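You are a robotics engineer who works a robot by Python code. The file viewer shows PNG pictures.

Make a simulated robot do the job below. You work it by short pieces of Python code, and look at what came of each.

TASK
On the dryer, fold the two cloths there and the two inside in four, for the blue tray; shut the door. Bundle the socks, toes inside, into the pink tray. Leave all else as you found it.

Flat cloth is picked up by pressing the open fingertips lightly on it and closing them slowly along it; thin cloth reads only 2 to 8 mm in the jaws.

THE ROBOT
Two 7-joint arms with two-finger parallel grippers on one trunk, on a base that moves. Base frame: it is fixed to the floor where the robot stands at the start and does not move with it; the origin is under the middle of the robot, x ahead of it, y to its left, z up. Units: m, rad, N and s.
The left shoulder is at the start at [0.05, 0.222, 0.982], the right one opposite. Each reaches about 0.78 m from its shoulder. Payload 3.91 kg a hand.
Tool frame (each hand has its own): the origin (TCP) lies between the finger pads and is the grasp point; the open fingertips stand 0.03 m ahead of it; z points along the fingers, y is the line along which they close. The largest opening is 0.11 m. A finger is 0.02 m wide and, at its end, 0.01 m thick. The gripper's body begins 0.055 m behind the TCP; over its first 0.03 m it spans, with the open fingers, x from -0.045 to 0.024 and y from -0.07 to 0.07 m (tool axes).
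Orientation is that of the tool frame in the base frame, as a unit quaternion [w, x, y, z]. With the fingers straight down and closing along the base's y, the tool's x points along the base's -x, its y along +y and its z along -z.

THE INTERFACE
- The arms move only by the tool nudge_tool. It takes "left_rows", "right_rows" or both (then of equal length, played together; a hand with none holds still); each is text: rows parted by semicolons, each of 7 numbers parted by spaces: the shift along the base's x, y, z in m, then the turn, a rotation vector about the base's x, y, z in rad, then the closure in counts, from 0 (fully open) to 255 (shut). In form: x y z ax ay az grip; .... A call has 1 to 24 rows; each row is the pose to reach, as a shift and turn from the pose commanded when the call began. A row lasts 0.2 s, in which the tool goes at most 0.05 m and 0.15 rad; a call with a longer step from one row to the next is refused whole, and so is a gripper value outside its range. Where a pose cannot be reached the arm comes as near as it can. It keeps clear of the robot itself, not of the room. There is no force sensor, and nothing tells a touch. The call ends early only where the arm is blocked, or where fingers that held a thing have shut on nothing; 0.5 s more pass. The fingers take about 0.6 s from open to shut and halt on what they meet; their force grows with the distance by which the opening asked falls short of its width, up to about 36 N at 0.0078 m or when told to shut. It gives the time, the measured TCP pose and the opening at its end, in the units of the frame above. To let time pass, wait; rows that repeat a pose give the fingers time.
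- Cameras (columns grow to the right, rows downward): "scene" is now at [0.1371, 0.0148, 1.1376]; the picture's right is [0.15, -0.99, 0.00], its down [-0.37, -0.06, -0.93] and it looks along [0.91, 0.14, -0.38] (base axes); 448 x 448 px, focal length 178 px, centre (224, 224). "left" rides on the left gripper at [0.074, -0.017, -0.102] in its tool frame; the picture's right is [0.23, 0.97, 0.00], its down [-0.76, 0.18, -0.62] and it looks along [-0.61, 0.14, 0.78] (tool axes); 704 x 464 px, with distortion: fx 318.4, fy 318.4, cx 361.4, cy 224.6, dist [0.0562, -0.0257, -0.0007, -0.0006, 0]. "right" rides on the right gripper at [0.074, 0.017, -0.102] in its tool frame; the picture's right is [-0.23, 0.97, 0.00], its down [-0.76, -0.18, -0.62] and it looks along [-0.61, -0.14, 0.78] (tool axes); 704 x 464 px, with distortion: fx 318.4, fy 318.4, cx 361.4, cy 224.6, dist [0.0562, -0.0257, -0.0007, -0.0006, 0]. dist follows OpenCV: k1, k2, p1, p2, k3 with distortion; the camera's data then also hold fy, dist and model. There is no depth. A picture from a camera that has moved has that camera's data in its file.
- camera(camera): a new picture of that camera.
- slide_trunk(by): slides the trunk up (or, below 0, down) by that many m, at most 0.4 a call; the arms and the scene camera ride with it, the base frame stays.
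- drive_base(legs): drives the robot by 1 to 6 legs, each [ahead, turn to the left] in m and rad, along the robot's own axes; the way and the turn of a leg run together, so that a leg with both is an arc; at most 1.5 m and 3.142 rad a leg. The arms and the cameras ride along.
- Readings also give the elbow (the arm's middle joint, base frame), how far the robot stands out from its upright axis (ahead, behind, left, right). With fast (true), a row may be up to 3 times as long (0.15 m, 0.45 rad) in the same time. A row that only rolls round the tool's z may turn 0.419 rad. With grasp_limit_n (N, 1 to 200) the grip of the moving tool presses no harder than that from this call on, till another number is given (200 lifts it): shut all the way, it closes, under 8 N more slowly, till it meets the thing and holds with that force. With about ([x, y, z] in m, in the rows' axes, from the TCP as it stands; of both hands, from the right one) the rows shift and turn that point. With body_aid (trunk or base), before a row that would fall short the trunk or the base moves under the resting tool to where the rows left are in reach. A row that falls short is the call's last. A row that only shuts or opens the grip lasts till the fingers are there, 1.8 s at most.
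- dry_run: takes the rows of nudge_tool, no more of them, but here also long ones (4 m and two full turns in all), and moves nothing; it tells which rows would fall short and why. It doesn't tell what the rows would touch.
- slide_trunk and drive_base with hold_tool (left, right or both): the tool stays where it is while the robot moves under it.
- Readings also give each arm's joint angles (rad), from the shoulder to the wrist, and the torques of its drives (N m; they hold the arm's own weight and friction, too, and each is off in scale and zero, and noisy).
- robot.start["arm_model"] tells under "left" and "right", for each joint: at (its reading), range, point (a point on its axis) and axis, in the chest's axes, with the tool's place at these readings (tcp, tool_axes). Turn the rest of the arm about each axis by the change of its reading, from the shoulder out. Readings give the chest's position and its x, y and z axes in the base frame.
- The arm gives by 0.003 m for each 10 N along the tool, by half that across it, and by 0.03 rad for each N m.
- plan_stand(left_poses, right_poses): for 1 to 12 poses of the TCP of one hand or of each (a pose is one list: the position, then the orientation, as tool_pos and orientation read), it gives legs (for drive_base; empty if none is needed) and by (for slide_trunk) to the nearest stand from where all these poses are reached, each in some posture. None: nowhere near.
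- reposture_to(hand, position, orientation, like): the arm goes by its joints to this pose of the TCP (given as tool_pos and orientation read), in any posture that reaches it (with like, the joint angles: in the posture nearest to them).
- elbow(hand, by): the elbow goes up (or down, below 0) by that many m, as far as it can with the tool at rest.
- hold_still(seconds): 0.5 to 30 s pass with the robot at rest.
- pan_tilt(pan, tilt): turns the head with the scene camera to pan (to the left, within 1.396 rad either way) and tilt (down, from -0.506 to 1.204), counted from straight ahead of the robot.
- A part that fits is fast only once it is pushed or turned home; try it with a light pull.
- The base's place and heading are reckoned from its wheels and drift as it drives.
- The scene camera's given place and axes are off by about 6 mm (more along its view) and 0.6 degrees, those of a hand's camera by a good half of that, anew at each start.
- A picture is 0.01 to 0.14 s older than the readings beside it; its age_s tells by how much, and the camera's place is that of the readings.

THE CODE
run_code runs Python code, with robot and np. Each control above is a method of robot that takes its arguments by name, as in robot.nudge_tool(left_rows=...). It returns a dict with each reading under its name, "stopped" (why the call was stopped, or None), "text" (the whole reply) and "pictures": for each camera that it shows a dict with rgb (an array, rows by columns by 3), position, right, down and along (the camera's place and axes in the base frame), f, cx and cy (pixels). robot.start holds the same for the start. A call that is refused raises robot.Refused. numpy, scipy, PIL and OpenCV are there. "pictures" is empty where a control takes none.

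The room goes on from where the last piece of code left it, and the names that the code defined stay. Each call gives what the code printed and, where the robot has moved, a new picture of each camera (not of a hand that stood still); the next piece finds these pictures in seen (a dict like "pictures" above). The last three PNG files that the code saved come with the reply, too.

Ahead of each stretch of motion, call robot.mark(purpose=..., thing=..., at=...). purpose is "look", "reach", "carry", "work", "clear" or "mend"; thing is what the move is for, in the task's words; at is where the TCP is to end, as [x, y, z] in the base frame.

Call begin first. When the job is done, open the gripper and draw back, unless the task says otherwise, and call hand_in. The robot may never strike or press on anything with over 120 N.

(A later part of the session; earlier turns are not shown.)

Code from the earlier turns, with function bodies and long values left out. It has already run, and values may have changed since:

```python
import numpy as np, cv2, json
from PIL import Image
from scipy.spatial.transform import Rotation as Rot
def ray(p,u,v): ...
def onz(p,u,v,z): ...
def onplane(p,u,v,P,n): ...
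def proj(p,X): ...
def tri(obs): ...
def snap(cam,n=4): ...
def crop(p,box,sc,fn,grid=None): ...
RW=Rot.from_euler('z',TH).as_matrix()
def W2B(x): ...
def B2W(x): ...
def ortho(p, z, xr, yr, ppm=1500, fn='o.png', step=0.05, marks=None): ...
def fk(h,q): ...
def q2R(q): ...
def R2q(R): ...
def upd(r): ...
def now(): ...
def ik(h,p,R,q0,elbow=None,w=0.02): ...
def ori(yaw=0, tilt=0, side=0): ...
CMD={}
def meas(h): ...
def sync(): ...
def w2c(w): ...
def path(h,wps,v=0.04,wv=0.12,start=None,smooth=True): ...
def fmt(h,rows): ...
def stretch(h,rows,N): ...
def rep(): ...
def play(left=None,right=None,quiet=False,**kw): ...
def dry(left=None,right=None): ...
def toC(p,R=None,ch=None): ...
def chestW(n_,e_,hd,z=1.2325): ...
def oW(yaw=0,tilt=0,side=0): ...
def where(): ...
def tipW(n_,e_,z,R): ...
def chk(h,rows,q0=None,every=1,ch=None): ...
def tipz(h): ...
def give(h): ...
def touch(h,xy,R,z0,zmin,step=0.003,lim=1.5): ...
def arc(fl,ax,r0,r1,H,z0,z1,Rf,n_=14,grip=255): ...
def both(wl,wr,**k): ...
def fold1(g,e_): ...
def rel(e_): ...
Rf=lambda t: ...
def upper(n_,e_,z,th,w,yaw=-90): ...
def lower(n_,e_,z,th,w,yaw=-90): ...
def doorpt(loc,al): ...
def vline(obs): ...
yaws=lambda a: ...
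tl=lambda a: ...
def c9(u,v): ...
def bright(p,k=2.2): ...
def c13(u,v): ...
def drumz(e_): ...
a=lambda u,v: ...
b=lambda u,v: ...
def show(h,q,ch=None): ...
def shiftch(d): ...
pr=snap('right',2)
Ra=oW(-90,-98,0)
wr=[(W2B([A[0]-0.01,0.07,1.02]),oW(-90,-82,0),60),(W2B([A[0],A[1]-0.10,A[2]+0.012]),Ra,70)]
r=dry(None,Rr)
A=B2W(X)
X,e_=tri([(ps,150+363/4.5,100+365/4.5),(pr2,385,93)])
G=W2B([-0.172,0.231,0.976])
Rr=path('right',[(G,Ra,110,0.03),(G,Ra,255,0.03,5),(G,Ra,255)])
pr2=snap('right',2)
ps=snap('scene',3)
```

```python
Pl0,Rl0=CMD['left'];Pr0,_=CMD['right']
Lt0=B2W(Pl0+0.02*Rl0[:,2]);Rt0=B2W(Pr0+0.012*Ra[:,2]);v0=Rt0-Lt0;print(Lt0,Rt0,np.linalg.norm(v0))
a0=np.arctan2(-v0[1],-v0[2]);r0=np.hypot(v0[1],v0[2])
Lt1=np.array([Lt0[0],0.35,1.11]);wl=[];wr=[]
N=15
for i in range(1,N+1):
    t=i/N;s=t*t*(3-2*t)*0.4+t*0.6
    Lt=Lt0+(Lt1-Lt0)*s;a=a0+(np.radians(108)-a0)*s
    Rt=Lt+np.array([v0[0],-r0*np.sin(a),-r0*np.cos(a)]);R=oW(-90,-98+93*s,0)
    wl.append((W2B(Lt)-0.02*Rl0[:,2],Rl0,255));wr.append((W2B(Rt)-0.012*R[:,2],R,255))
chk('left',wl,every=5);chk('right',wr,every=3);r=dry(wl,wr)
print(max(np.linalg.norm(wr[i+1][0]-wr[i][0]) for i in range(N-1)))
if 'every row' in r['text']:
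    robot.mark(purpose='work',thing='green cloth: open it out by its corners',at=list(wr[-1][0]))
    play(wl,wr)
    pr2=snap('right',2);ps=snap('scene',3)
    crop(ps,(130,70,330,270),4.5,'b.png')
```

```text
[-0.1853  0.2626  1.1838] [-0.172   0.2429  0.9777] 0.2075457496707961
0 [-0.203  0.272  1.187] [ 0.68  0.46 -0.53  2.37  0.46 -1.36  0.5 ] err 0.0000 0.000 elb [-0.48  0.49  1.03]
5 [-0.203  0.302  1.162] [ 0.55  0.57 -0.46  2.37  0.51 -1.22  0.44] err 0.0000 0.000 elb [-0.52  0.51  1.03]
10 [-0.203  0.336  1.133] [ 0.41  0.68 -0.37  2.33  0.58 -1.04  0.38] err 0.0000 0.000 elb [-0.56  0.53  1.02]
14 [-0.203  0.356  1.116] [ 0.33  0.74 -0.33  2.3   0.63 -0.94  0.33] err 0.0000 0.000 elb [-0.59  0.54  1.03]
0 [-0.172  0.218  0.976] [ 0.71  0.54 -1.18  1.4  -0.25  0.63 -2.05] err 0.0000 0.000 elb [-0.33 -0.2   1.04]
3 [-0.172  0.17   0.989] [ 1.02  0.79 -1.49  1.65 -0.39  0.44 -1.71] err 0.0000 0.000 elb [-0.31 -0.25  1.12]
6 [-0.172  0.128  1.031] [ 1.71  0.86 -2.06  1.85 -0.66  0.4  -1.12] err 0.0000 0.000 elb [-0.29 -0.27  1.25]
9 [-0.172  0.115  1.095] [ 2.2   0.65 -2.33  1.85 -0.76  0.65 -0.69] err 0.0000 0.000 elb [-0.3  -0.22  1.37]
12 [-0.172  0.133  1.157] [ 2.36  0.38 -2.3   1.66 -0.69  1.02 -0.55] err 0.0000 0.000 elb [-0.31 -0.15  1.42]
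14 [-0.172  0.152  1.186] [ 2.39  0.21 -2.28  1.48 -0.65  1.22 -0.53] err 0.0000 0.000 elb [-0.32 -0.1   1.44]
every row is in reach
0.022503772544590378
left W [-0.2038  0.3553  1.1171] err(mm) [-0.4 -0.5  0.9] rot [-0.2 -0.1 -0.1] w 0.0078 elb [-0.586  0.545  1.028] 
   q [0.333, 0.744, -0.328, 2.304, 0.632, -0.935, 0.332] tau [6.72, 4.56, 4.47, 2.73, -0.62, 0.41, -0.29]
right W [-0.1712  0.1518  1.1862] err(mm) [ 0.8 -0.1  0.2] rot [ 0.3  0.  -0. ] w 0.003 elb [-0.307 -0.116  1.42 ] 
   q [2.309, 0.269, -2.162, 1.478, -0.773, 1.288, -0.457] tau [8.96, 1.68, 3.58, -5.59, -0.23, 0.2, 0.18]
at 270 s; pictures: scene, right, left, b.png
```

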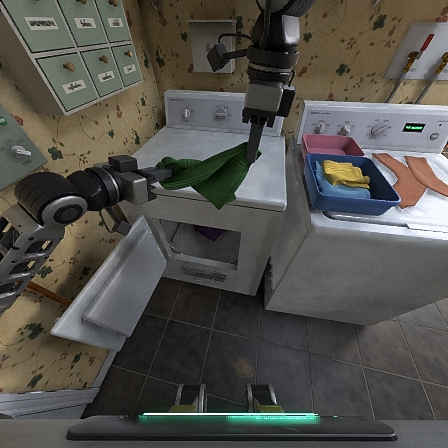

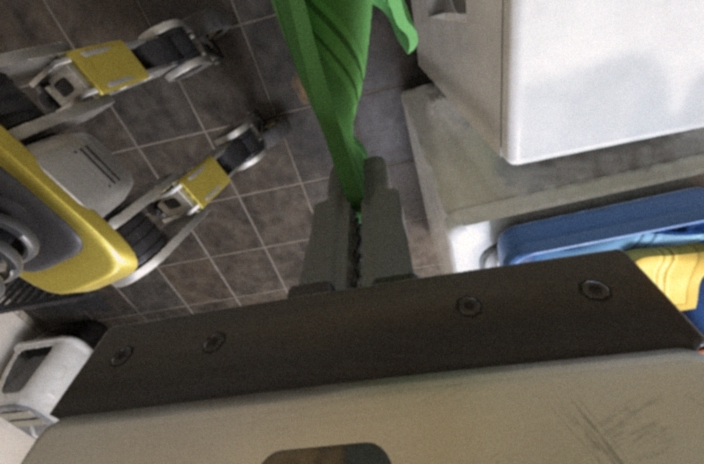

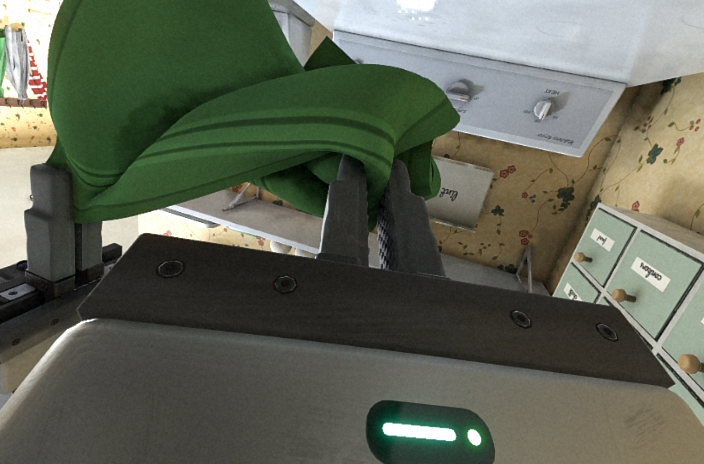

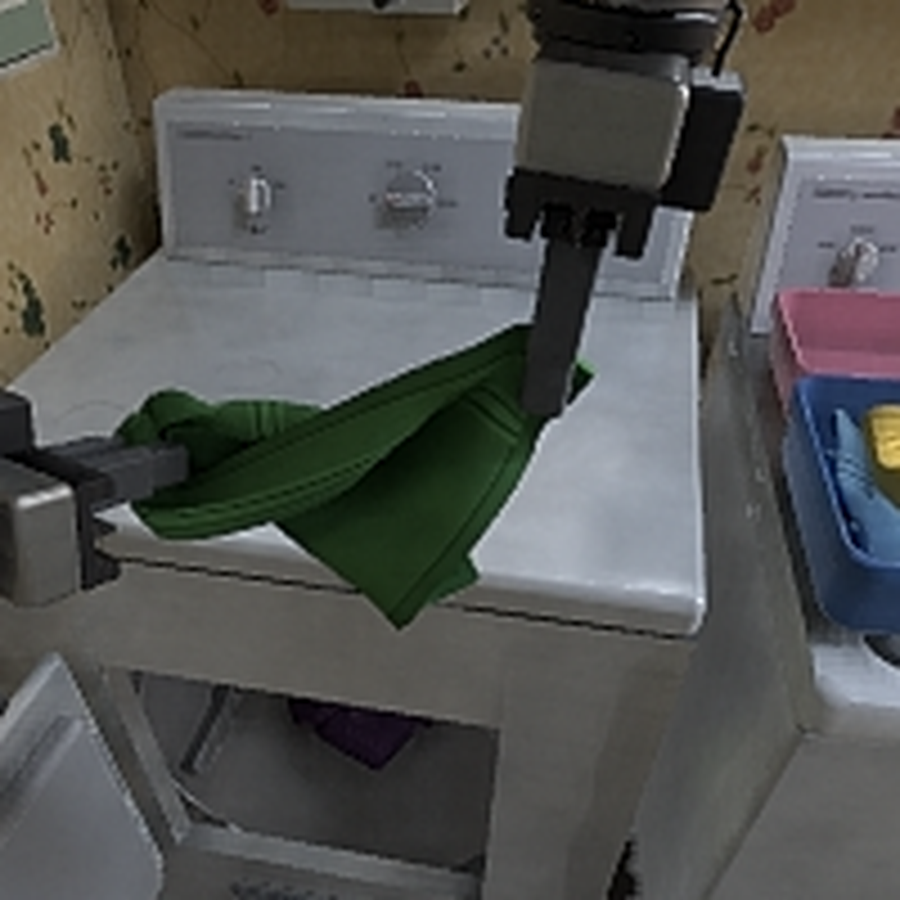

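```python
Pl,Rl=CMD['left'];Pr,Rr_=CMD['right']
wl=[(W2B([-0.205,0.335,1.085]),Rl,255,0.02),(W2B([-0.208,0.33,1.07]),Rl,120,0.02,3),(W2B([-0.255,0.36,1.03]),oW(-35,72,0),70,0.02)]
L=path('left',wl);chk('left',L,every=3);r=dry(L,None)
if 'every row' in r['text']:
    robot.mark(purpose='clear',thing='green cloth',at=list(wl[-1][0]))
    play(L,None)
    upd(robot.hold_still(seconds=0.8))
    pl=snap('left',2);pr2=snap('right',2);ps=snap('scene',3)
    crop(ps,(150,100,350,300),4.5,'b.png');Image.fromarray(pr2['rgb']).save('a.png')
```

```text
0 [-0.204  0.345  1.101] [ 0.3   0.71 -0.36  2.3   0.56 -0.92  0.33] err 0.0000 0.000 elb [-0.59  0.54  1.02]
3 [-0.207  0.332  1.075] [ 0.23  0.66 -0.39  2.29  0.47 -0.87  0.33] err 0.0000 0.000 elb [-0.6   0.52  1.  ]
6 [-0.231  0.345  1.05 ] [ 0.13  0.9  -0.39  2.26  0.73 -0.59  0.19] err 0.0000 0.000 elb [-0.64  0.56  1.05]
8 [-0.255  0.36   1.03 ] [ 0.19  1.19 -0.58  2.2   1.15 -0.25 -0.11] err 0.0000 0.000 elb [-0.65  0.61  1.12]
every row is in reach
left W [-0.2554  0.3608  1.0304] err(mm) [-0.4  0.8  0.4] rot [-0.3 -0.   0.2] w 0.0802 elb [-0.653  0.606  1.116] 
   q [0.178, 1.189, -0.572, 2.204, 1.145, -0.25, -0.105] tau [6.8, 6.24, 4.89, 2.8, -0.09, 0.92, -0.12]
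right W [-0.1707  0.1515  1.1865] err(mm) [ 1.3 -0.4  0.5] rot [ 0.2  0.1 -0.1] w 0.003 elb [-0.307 -0.116  1.42 ] 
   q [2.309, 0.269, -2.162, 1.477, -0.775, 1.288, -0.459] tau [8.58, 1.11, 3.81, -5.05, 0.06, -0.16, 0.13]
at 275 s; pictures: scene, left, b.png, a.png
```

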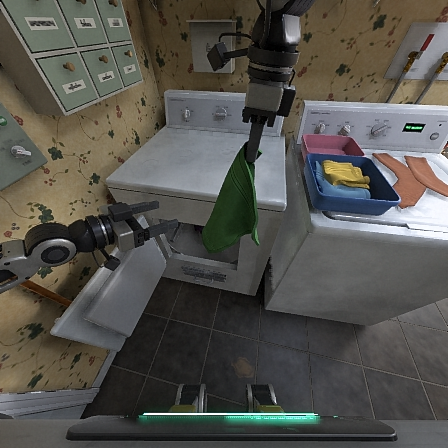

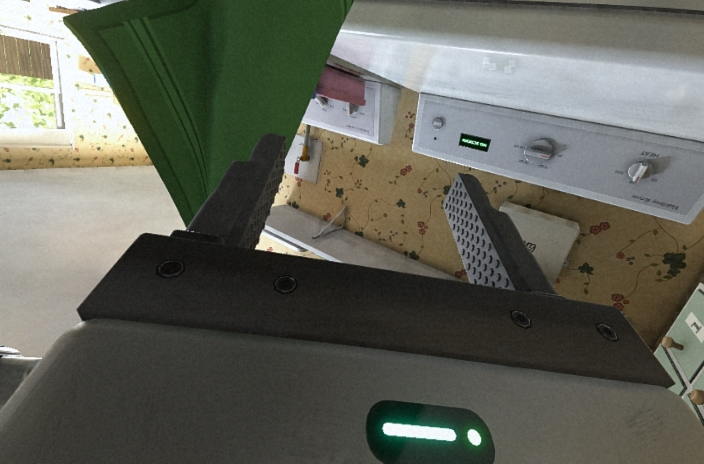

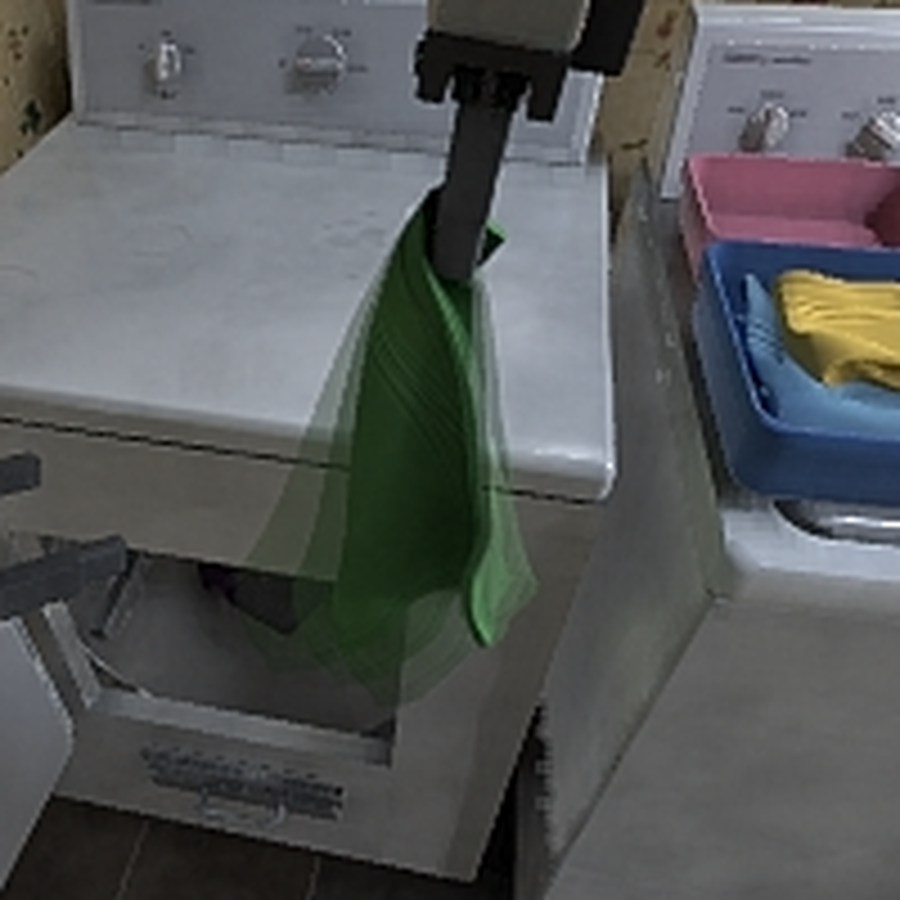

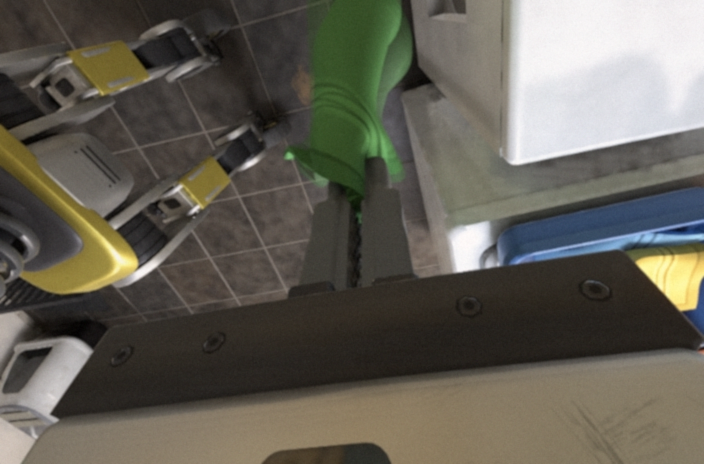

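```python
upd(robot.hold_still(seconds=3))
S=[snap('scene',1) for i in range(2)]
pl=snap('left',1);pr2=snap('right',1);ps=snap('scene',1)
Image.fromarray(np.hstack([np.array(crop(p,(190,130,290,270),5,'t.png')) for p in S+[ps]])).save('b.png');Image.fromarray(pr2['rgb']).save('a.png');Image.fromarray(bright(pl,1.5)['rgb']).save('c.png')
```

```text
at 281 s; pictures: scene, b.png, a.png, c.png
```

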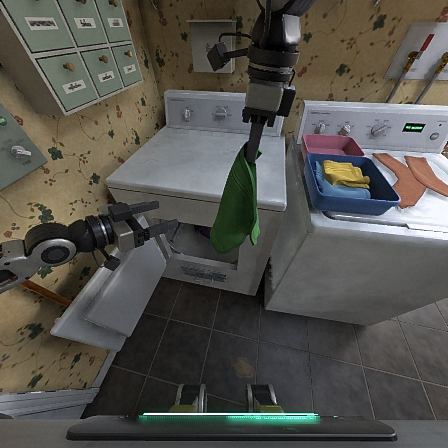

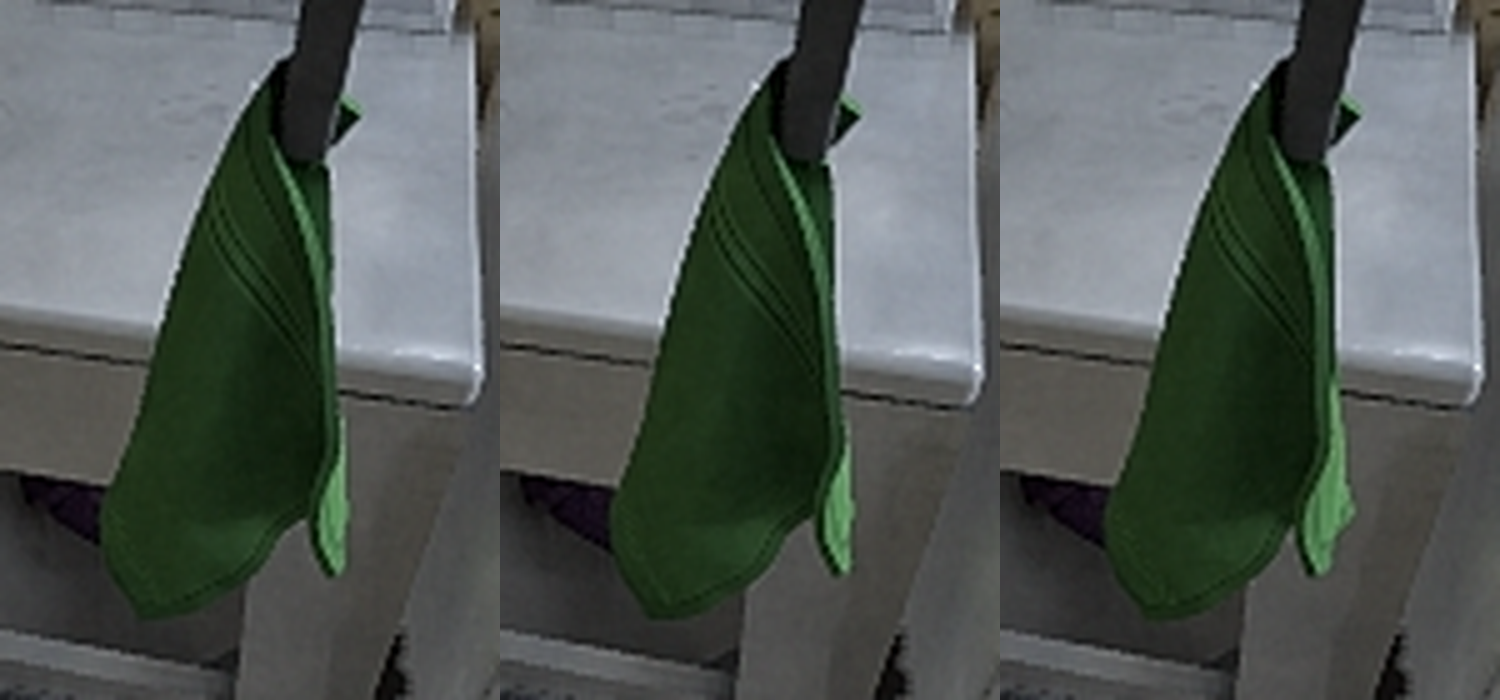

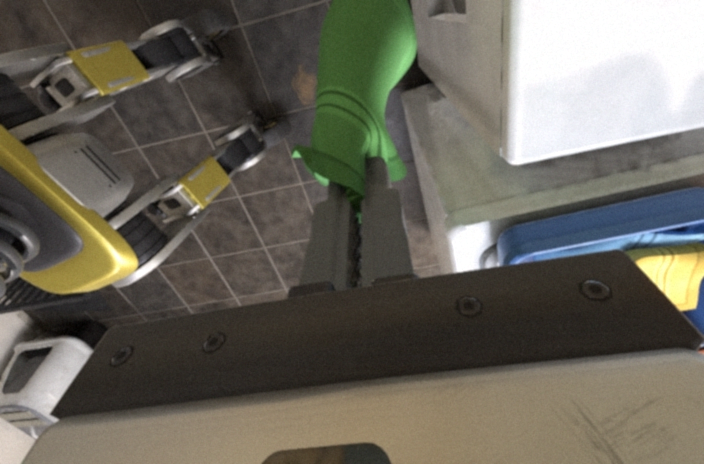

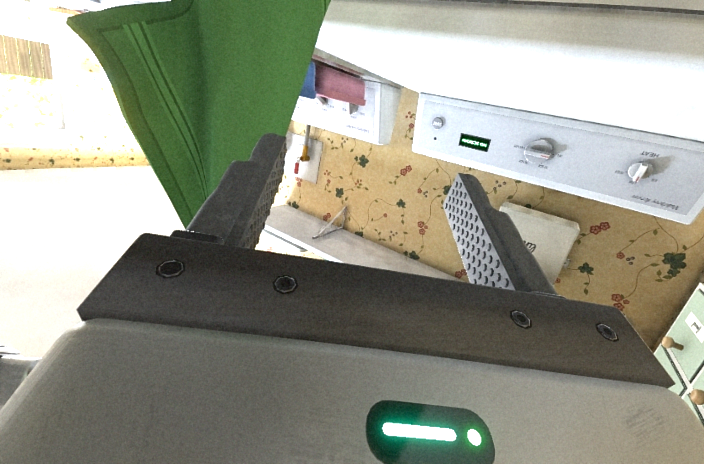

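```python
X,e_=tri([(ps,190+317/5,130+577/5),(pl,68,19),(pr2,292,152)]);Bc=B2W(X);print(Bc,e_)
X2,e_=tri([(pl,68,19),(pr2,292,152)]);print(B2W(X2),e_)
print('A',B2W(onz(ps,190+360/5,130+112/5,1.175)))
crop(pr2,(270,100,430,220),6,'a.png');crop(bright(pl,1.5),(40,0,260,240),4,'c.png')
# edge directions: points on left-cam edges intersected with plane e=Bc[1]
for uv in [(68,19),(90,50),(115,95),(140,140),(190,225),(110,12),(160,10),(185,5)]:
    o,d=ray(pl,*uv);o=B2W(o);d=d@RW;t=(Bc[1]-o[1])/d[1];print(uv,(o+t*d).round(3))
```

```text
[-0.2542  0.1157  0.9817] [0.003193837395999316, 0.003926594530444719, 0.001966334057822601]
[-0.2532  0.1182  0.9835] [0.0021820886070283638, 0.0021820886070283868]
A [-0.1706  0.1298  1.175 ]
(68, 19) [-0.25   0.116  0.983]
(90, 50) [-0.239  0.116  0.999]
(115, 95) [-0.225  0.116  1.026]
(140, 140) [-0.208  0.116  1.06 ]
(190, 225) [-0.161  0.116  1.15 ]
(110, 12) [-0.226  0.116  0.971]
(160, 10) [-0.191  0.116  0.959]
(185, 5) [-0.171  0.116  0.948]
at 281 s; pictures: a.png, c.png
```

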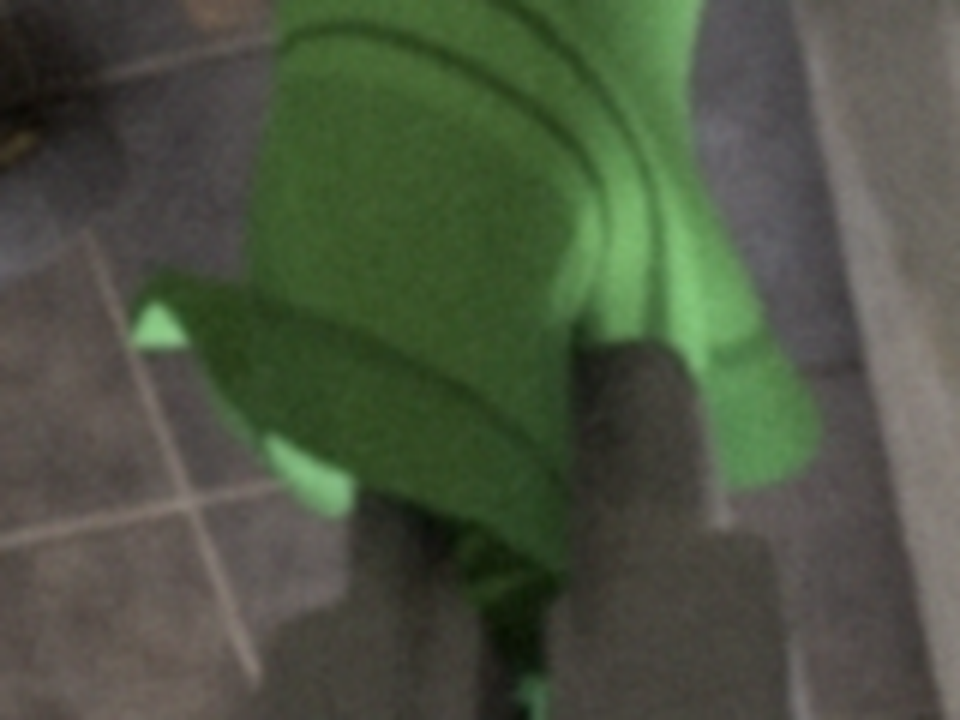

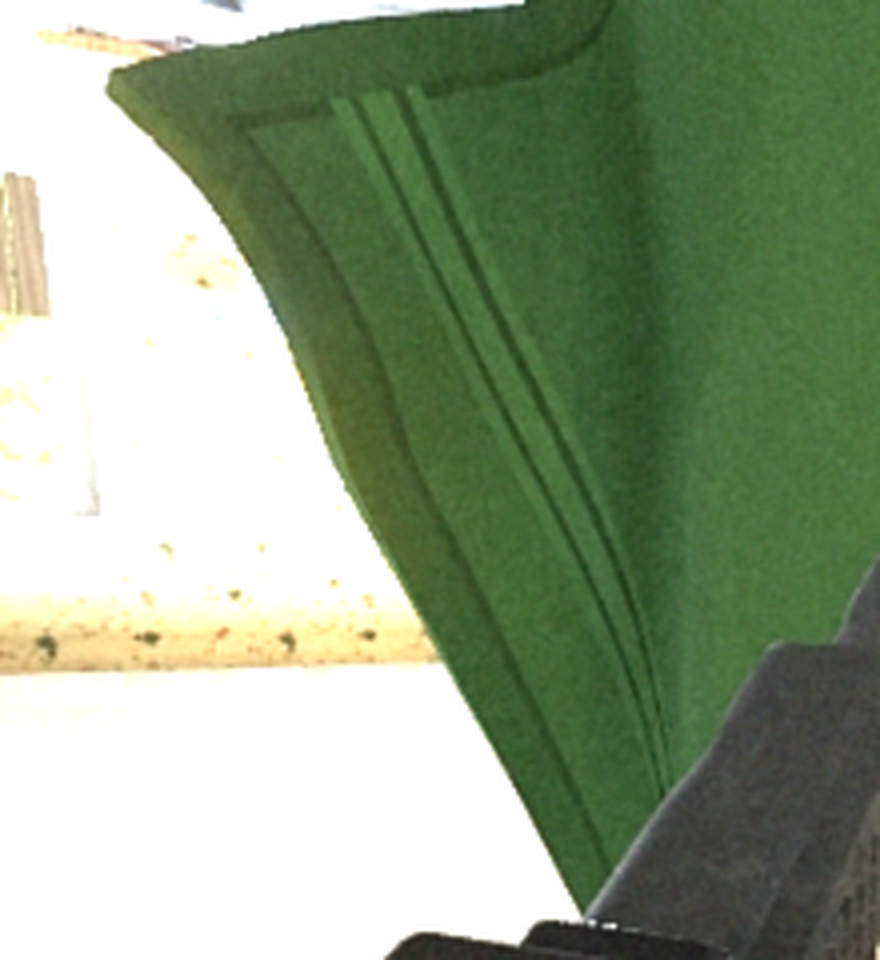

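```python
Pr0,Rr0=CMD['right'];Pl0,Rl0=CMD['left']
Pr1=W2B([-0.135,0.17,1.186]);Rr1=oW(-130,-5,0)
def rz(d): return Rot.from_euler('z',d,degrees=True).as_matrix()
Bp=B2W(Pr1)+rz(-40)@(np.array([-0.254,0.116,0.983])-B2W(Pr0));print(Bp)
Rl1=oW(-40,72,0);Pl1=W2B(Bp)-0.065*Rl1[:,2]
def blend(a,b,s):
    rv=Rot.from_matrix(b[1]@a[1].T).as_rotvec();return (a[0]+(b[0]-a[0])*s,Rot.from_rotvec(rv*s).as_matrix()@a[1],a[2]+(b[2]-a[2])*s)
def ease(a,b,N): return [blend(a,b,0.5-0.5*np.cos(np.pi*i/N)) for i in range(1,N+1)]
wr=ease((Pr0,Rr0,255),(Pr1,Rr1,255),12);wl=ease((Pl0,Rl0,70),(Pl1,Rl1,70),12)
chk('left',wl,every=5);chk('right',wr,every=5);r=dry(wl,wr)
if 'every row' in r['text']:
    robot.mark(purpose='reach',thing='second corner of the green cloth',at=list(W2B(Bp)))
    play(wl,wr)
    ps=snap('scene',1);pl=snap('left',1);pr2=snap('right',1)
    crop(ps,(150,120,330,300),5,'b.png')
```

```text
[-0.2209  0.1952  0.983 ]
0 [-0.255  0.358  1.03 ] [ 0.18  1.18 -0.58  2.2   1.14 -0.26 -0.11] err 0.0000 0.000 elb [-0.65  0.61  1.11]
5 [-0.262  0.297  1.017] [ 0.13  0.94 -0.56  2.26  0.86 -0.44 -0.01] err 0.0000 0.000 elb [-0.64  0.57  1.05]
10 [-0.268  0.237  1.004] [ 0.11  0.72 -0.63  2.27  0.66 -0.57  0.  ] err 0.0000 0.000 elb [-0.63  0.53  1.  ]
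11 [-0.268  0.235  1.003] [ 0.11  0.71 -0.64  2.27  0.65 -0.57  0.  ] err 0.0000 0.000 elb [-0.63  0.52  1.  ]
0 [-0.171  0.152  1.186] [ 2.31  0.27 -2.17  1.48 -0.77  1.28 -0.44] err 0.0000 0.000 elb [-0.31 -0.11  1.42]
5 [-0.154  0.161  1.186] [ 2.32  0.2  -2.23  1.4  -0.73  1.26 -0.17] err 0.0000 0.000 elb [-0.31 -0.1   1.42]
10 [-0.136  0.17   1.186] [ 2.32  0.12 -2.3   1.3  -0.67  1.25  0.11] err 0.0000 0.000 elb [-0.31 -0.07  1.43]
11 [-0.135  0.17   1.186] [ 2.32  0.12 -2.3   1.29 -0.67  1.25  0.12] err 0.0000 0.000 elb [-0.31 -0.07  1.43]
every row is in reach
left W [-0.268   0.2355  1.0038] err(mm) [0.3 0.6 0.7] rot [ 0.2 -0.2  0.1] w 0.0802 elb [-0.63   0.525  1.005] 
   q [0.119, 0.717, -0.641, 2.269, 0.649, -0.574, 0.01] tau [6.33, 1.88, 3.24, 4.98, -0.06, 0.82, -0.15]
right W [-0.1339  0.1696  1.1865] err(mm) [ 1.1 -0.4  0.5] rot [-0.   0.1  0.3] w 0.0027 elb [-0.302 -0.082  1.414] 
   q [2.265, 0.159, -2.204, 1.288, -0.775, 1.302, 0.161] tau [9.24, 2.4, 3.59, -5.34, -0.02, -0.18, 0.2]
at 287 s; pictures: scene, right, left, b.png
```

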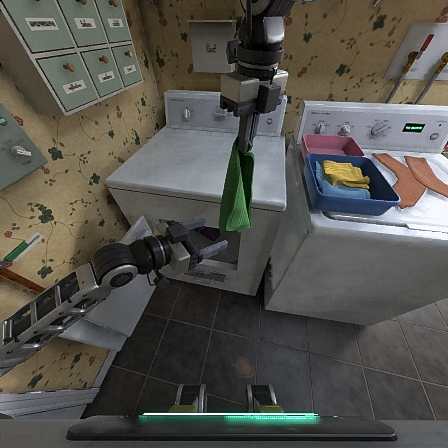

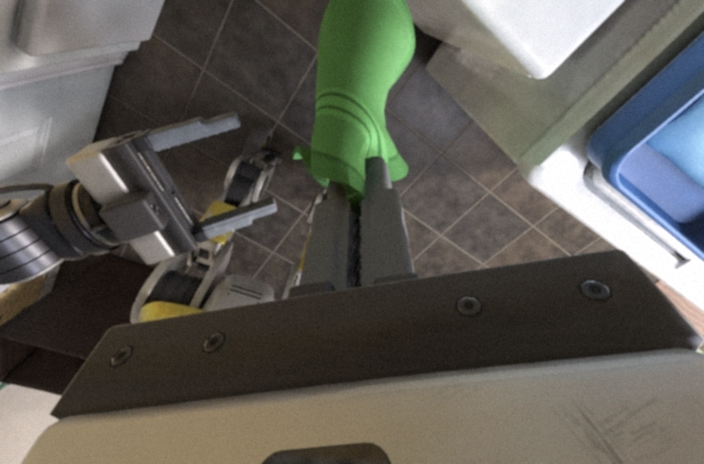

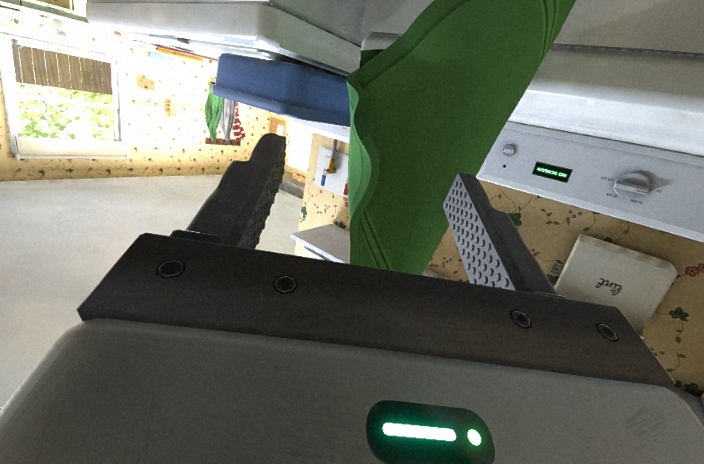

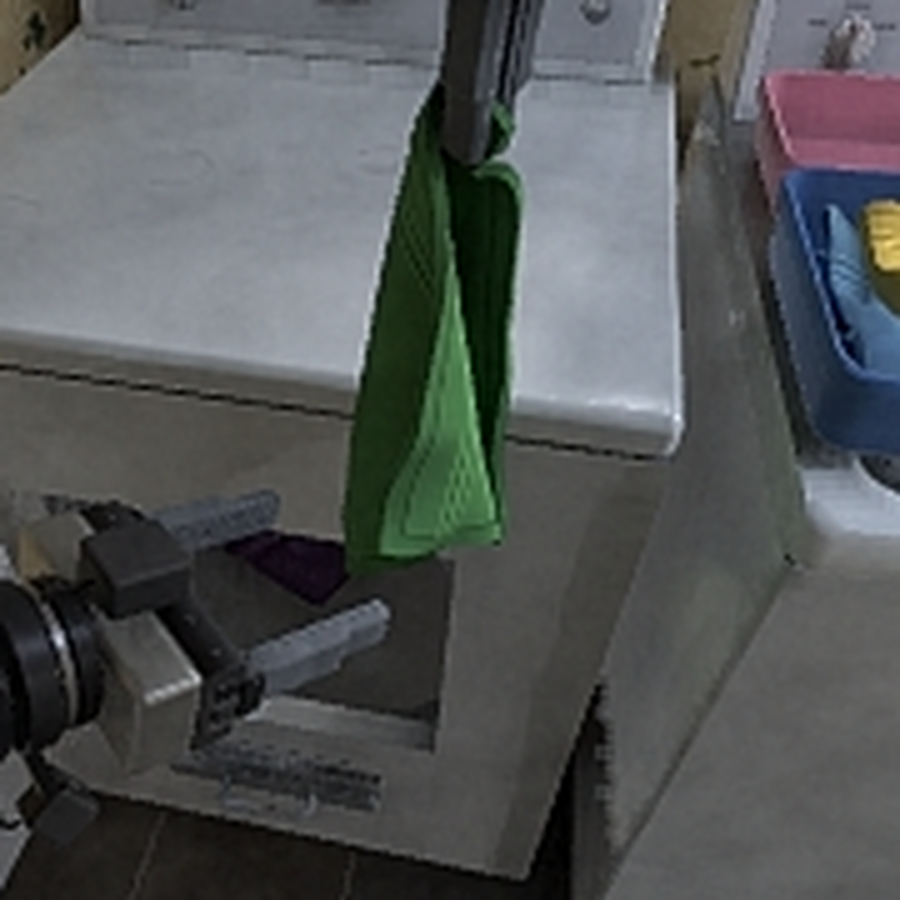

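```python
X,e_=tri([(ps,150+381/5,120+556/5),(pl,348,78),(pr2,293,155)]);Bc=B2W(X);print(Bc,e_)
X2,e_=tri([(pl,348,78),(pr2,293,155)]);print(B2W(X2),e_)
dirh=rz(-40)@np.array([1.,0,0])
Pc=Bc+0.027*dirh+np.array([0,0,0.008])
G=W2B(Pc)-0.017*Rl1[:,2];print(B2W(G),B2W(CMD['left'][0]))
L=path('left',[(G,Rl1,110,0.02),(G,Rl1,255,0.03,5),(G,Rl1,255)])
play(L,None)
ps=snap('scene',2);pl=snap('left',1);pr2=snap('right',1)
crop(ps,(150,120,330,300),5,'b.png');Image.fromarray(pr2['rgb']).save('a.png')
```

```text
[-0.2261  0.1897  0.9622] [0.011607064956517244, 0.010890687624167419, 0.0066305171413708714]
[-0.2369  0.1922  0.9532] [0.00040712173316340264, 0.00040712173316333493]
[-0.2178  0.1828  0.9755] [-0.2683  0.2349  1.0031]
left W [-0.2177  0.1832  0.9764] err(mm) [0.1 0.4 0.9] rot [ 0.3  0.2 -0.2] w 0.0038 elb [-0.58   0.469  0.973] 
   q [0.243, 0.466, -0.756, 2.035, 0.557, -0.602, -0.03] tau [7.14, -0.49, 2.63, 5.59, -0.13, 0.76, -0.13]
right W [-0.134   0.1695  1.1865] err(mm) [ 1.  -0.5  0.5] rot [-0.   0.1  0.3] w 0.0027 elb [-0.302 -0.082  1.414] 
   q [2.265, 0.159, -2.204, 1.288, -0.775, 1.302, 0.161] tau [9.23, 1.98, 3.47, -5.39, -0.03, -0.17, 0.21]
at 295 s; pictures: scene, left, b.png, a.png
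```

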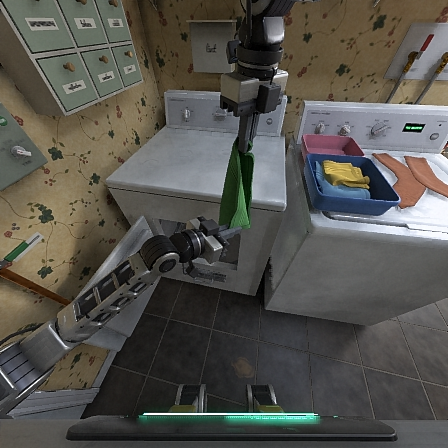

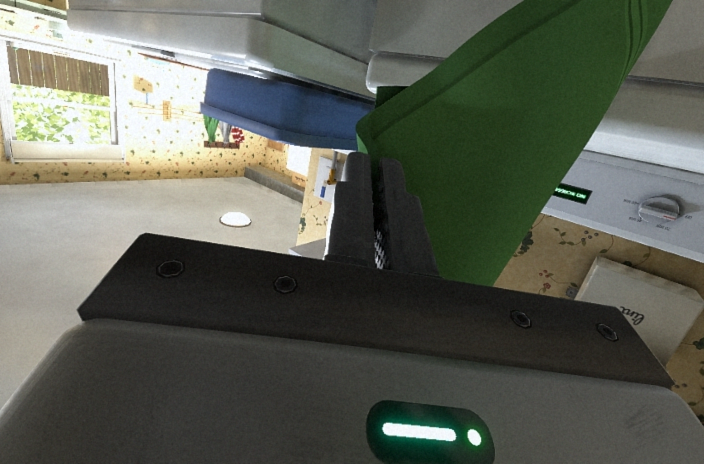

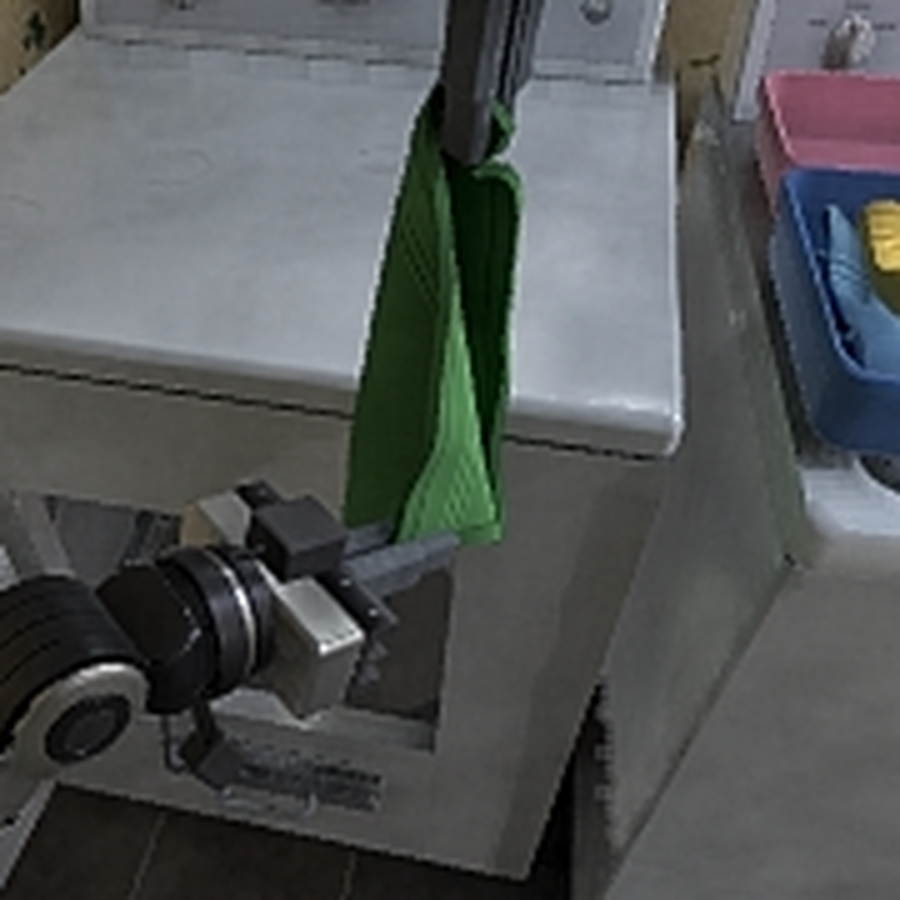

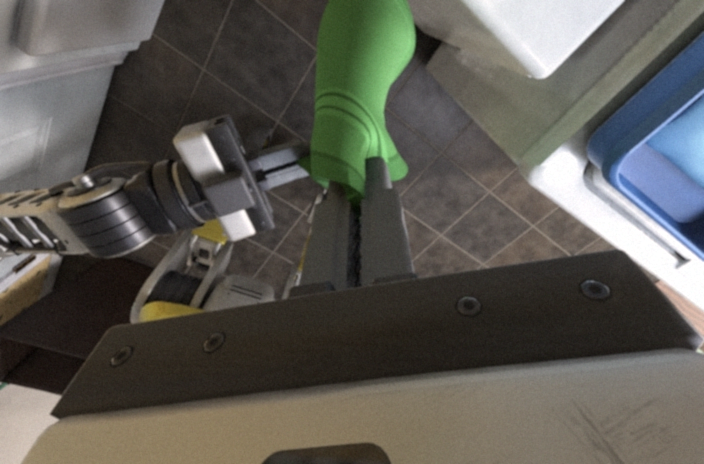

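```python
Pr0,Rr0=CMD['right'];Pl0,Rl0=CMD['left']
def gp(P,R,d=0.015): return P+d*R[:,2]
gr0=B2W(gp(Pr0,Rr0));gl0=B2W(gp(Pl0,Rl0,0.012));print(gr0,gl0,np.linalg.norm(gr0-gl0))
gr1=np.array([-0.15,0.085,1.195]);gl1=np.array([-0.15,0.30,1.195])
Rr1=oW(-90,0,25);Rl1=oW(-90,15,25)
N=20;wl=[];wr=[]
v0=gl0-gr0;v1=gl1-gr1
for i in range(1,N+1):
    s=0.5-0.5*np.cos(np.pi*i/N);s=0.6*s+0.4*i/N
    g_r=gr0+(gr1-gr0)*s;v=v0/np.linalg.norm(v0)*(1-s)+v1/np.linalg.norm(v1)*s
    v=v/np.linalg.norm(v)*(np.linalg.norm(v0)*(1-s)+np.linalg.norm(v1)*s-0.01*np.sin(np.pi*s))
    Rr=blend((Pr0,Rr0,0),(Pr0,Rr1,0),s)[1];Rl=blend((Pl0,Rl0,0),(Pl0,Rl1,0),s)[1]
    wr.append((W2B(g_r)-0.015*Rr[:,2],Rr,255));wl.append((W2B(g_r+v)-0.012*Rl[:,2],Rl,255))
chk('left',wl,every=4);chk('right',wr,every=5);r=dry(wl,wr)
print(max(np.linalg.norm(wl[i+1][0]-wl[i][0]) for i in range(N-1)),max(Rot.from_matrix(wl[i+1][1]@wl[i][1].T).magnitude() for i in range(N-1)))
```

```text
[-0.1342  0.171   1.1711] [-0.2091  0.1754  0.9718] 0.2129623711590729
0 [-0.218  0.186  0.977] [ 0.26  0.48 -0.76  2.04  0.57 -0.61 -0.04] err 0.0000 0.000 elb [-0.58  0.47  0.98]
4 [-0.216  0.213  0.992] [ 0.41  0.6  -0.79  2.08  0.71 -0.76 -0.11] err 0.0000 0.000 elb [-0.56  0.51  1.01]
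8 [-0.204  0.266  1.038] [ 0.68  0.73 -0.79  2.09  1.01 -1.01 -0.3 ] err 0.0000 0.000 elb [-0.52  0.55  1.06]
12 [-0.18   0.306  1.12 ] [ 1.04  0.7  -0.79  1.95  1.25 -1.37 -0.5 ] err 0.0000 0.000 elb [-0.46  0.55  1.13]
16 [-0.161  0.307  1.183] [ 1.32  0.57 -0.85  1.76  1.3  -1.63 -0.63] err 0.0000 0.000 elb [-0.42  0.53  1.18]
19 [-0.155  0.303  1.206] [ 1.42  0.51 -0.89  1.68  1.31 -1.71 -0.7 ] err 0.0000 0.000 elb [-0.4   0.52  1.21]
0 [-0.135  0.168  1.187] [ 2.27  0.16 -2.21  1.31 -0.78  1.29  0.16] err 0.0000 0.000 elb [-0.3  -0.08  1.42]
5 [-0.14   0.15   1.192] [ 2.33  0.21 -2.21  1.43 -0.87  1.26  0.07] err 0.0000 0.000 elb [-0.31 -0.1   1.43]
10 [-0.147  0.122  1.199] [ 2.42  0.29 -2.23  1.61 -1.    1.21 -0.05] err 0.0000 0.000 elb [-0.33 -0.13  1.44]
15 [-0.153  0.097  1.206] [ 2.5   0.37 -2.25  1.78 -1.13  1.15 -0.16] err 0.0000 0.000 elb [-0.34 -0.15  1.45]
19 [-0.156  0.085  1.209] [ 2.54  0.42 -2.26  1.85 -1.2   1.13 -0.21] err 0.0000 0.000 elb [-0.35 -0.17  1.46]
every row is in reach
0.02451475229435826 0.07663165321419635
at 295 s; pictures: scene
```

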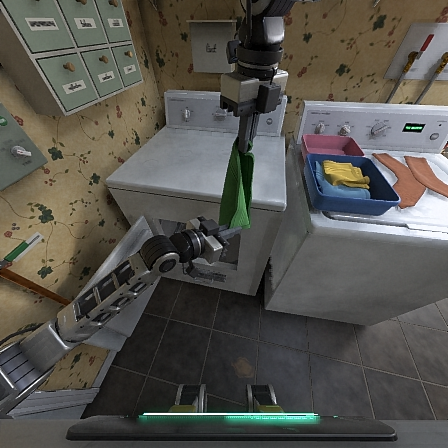

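```python
robot.mark(purpose='work',thing='green cloth: spread it by two corners',at=list(wl[-1][0]))
play(wl,wr)
ps=snap('scene',1)
crop(ps,(130,70,330,270),4.5,'b.png')
```

```text
left W [-0.1554  0.3034  1.2068] err(mm) [-0.3  0.6  1.3] rot [ 0.1  0.  -0.1] w 0.0038 elb [-0.401  0.519  1.21 ] 
   q [1.438, 0.515, -0.904, 1.676, 1.323, -1.703, -0.696] tau [13.61, -0.09, 6.11, 0.94, -0.28, 0.36, -0.15]
right W [-0.1553  0.0844  1.2092] err(mm) [ 1.  -0.6  0.6] rot [-0.  -0.1 -0.1] w 0.0027 elb [-0.341 -0.177  1.443] 
   q [2.484, 0.454, -2.187, 1.847, -1.253, 1.194, -0.188] tau [7.42, 0.5, 3.86, -4.87, -0.43, -0.22, 0.07]
at 300 s; pictures: scene, right, left, b.png
```

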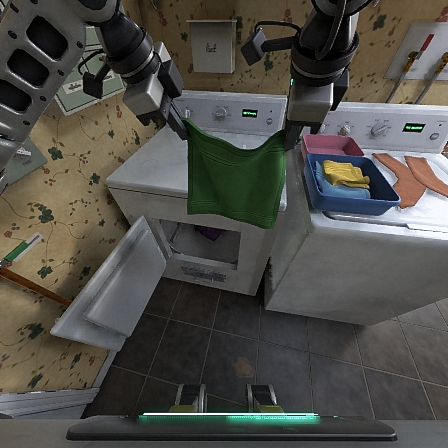

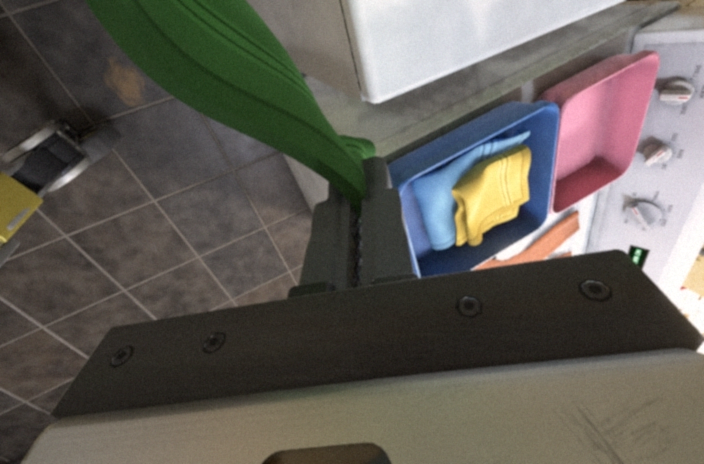

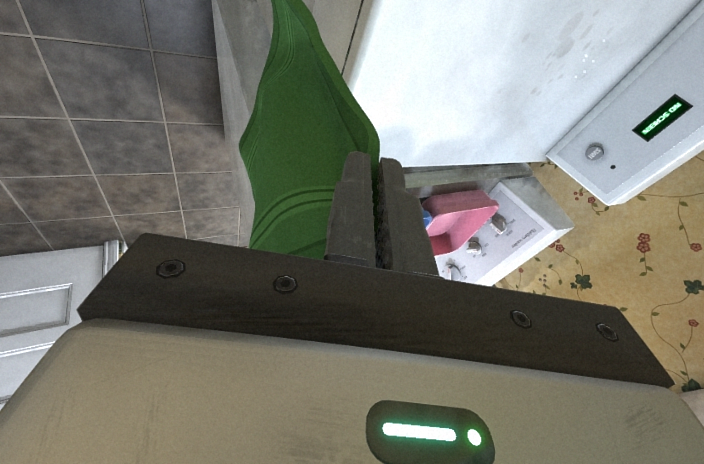

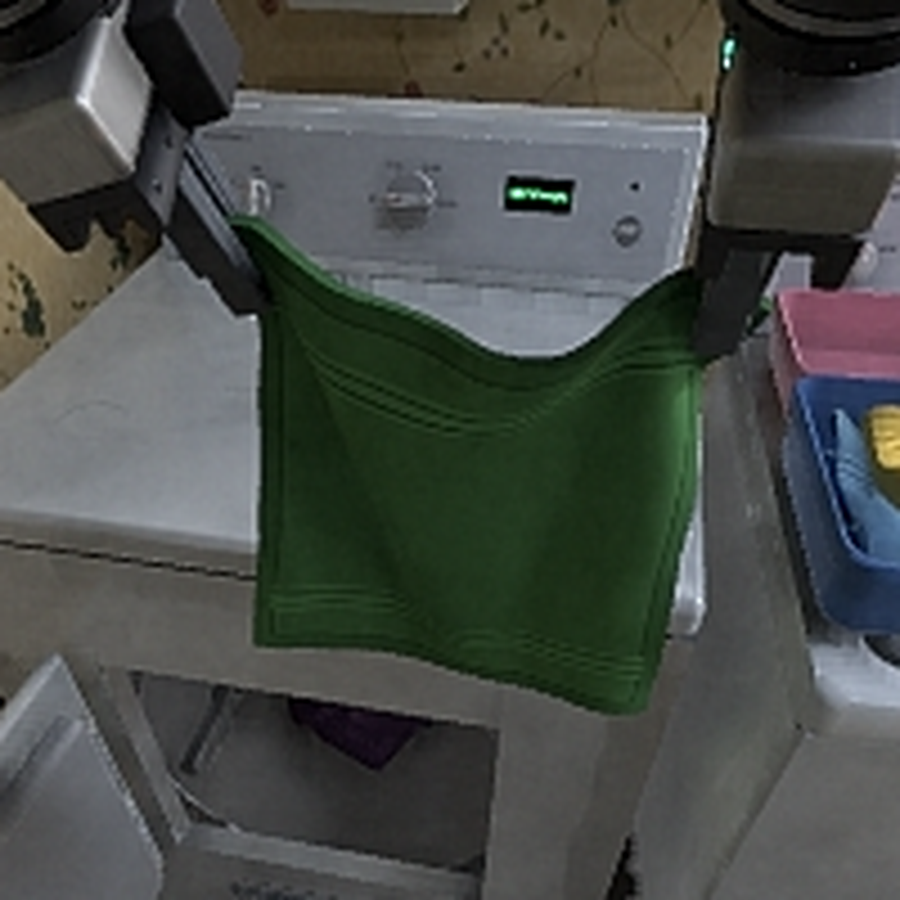

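```python
def onn(p,u,v,n_):
    o,d=ray(p,u,v);o=B2W(o);d=d@RW;return o+d*(n_-o[0])/d[0]
for n_ in (-0.17,-0.15,-0.13):
    print([onn(ps,130+u/4.5,70+v/4.5,n_).round(3) for u,v in [(255,643),(645,712),(235,215),(770,300),(262,310)]])
Pr0,Rr0=CMD['right'];Pl0,Rl0=CMD['left']
Rr1=oW(-90,4,35);Rl1=oW(-90,10,35)
wr=ease((Pr0,Rr0,255),(W2B([-0.15,0.05,1.195])-0.015*Rr1[:,2],Rr1,255),5)
wl=ease((Pl0,Rl0,255),(W2B([-0.15,0.283,1.195])-0.012*Rl1[:,2],Rl1,255),5)
chk('left',wl,every=5);chk('right',wr,every=5)
```

```text
[array([-0.17 ,  0.321,  0.965]), array([-0.17 ,  0.063,  0.959]), array([-0.17 ,  0.287,  1.226]), array([-0.17 ,  0.067,  1.211]), array([-0.17 ,  0.281,  1.187])]
[array([-0.15 ,  0.332,  0.943]), array([-0.15 ,  0.059,  0.937]), array([-0.15 ,  0.296,  1.219]), array([-0.15 ,  0.063,  1.203]), array([-0.15 ,  0.29 ,  1.178])]
[array([-0.13 ,  0.343,  0.921]), array([-0.13 ,  0.055,  0.914]), array([-0.13 ,  0.305,  1.212]), array([-0.13 ,  0.059,  1.195]), array([-0.13 ,  0.298,  1.169])]
0 [-0.155  0.301  1.205] [ 1.43  0.52 -0.91  1.69  1.3  -1.69 -0.68] err 0.0000 0.000 elb [-0.4   0.52  1.21]
4 [-0.157  0.285  1.205] [ 1.43  0.51 -0.96  1.83  1.14 -1.65 -0.59] err 0.0000 0.000 elb [-0.4   0.52  1.21]
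0 [-0.157  0.082  1.208] [ 2.49  0.46 -2.19  1.87 -1.27  1.19 -0.17] err 0.0000 0.000 elb [-0.34 -0.18  1.44]
4 [-0.159  0.051  1.207] [ 2.58  0.5  -2.27  2.04 -1.46  1.16 -0.06] err 0.0000 0.000 elb [-0.36 -0.2   1.45]
at 300 s; pictures: none, as the robot has not moved
```

```python
robot.mark(purpose='carry',thing='green cloth to the dryer top',at=list(W2B([0.13,0.29,1.2])))
r=upd(robot.drive_base(legs=[[0.288,np.radians(-6)]]));print(r['stopped']);sync();rep();where()
ps=snap('scene',1)
crop(ps,(100,60,400,360),3,'b.png')
```

```text
None
left W [0.1481 0.2929 1.2066] err(mm) [0. 0. 0.] rot [0. 0. 0.] w 0.0038 elb [-0.072  0.535  1.21 ] 
   q [1.438, 0.515, -0.904, 1.674, 1.323, -1.702, -0.696] tau [13.75, -0.16, 5.38, 0.62, -0.34, 0.34, -0.16]
right W [0.123  0.075  1.2092] err(mm) [0. 0. 0.] rot [0. 0. 0.] w 0.0027 elb [-0.091 -0.163  1.443] 
   q [2.484, 0.454, -2.187, 1.847, -1.253, 1.194, -0.192] tau [7.14, 0.18, 3.89, -5.12, -0.41, -0.17, 0.16]
base [-0.3516  0.1513  0.    ] 5.860279062935545 chest z 1.233
at 303 s; pictures: scene, right, left, b.png
```

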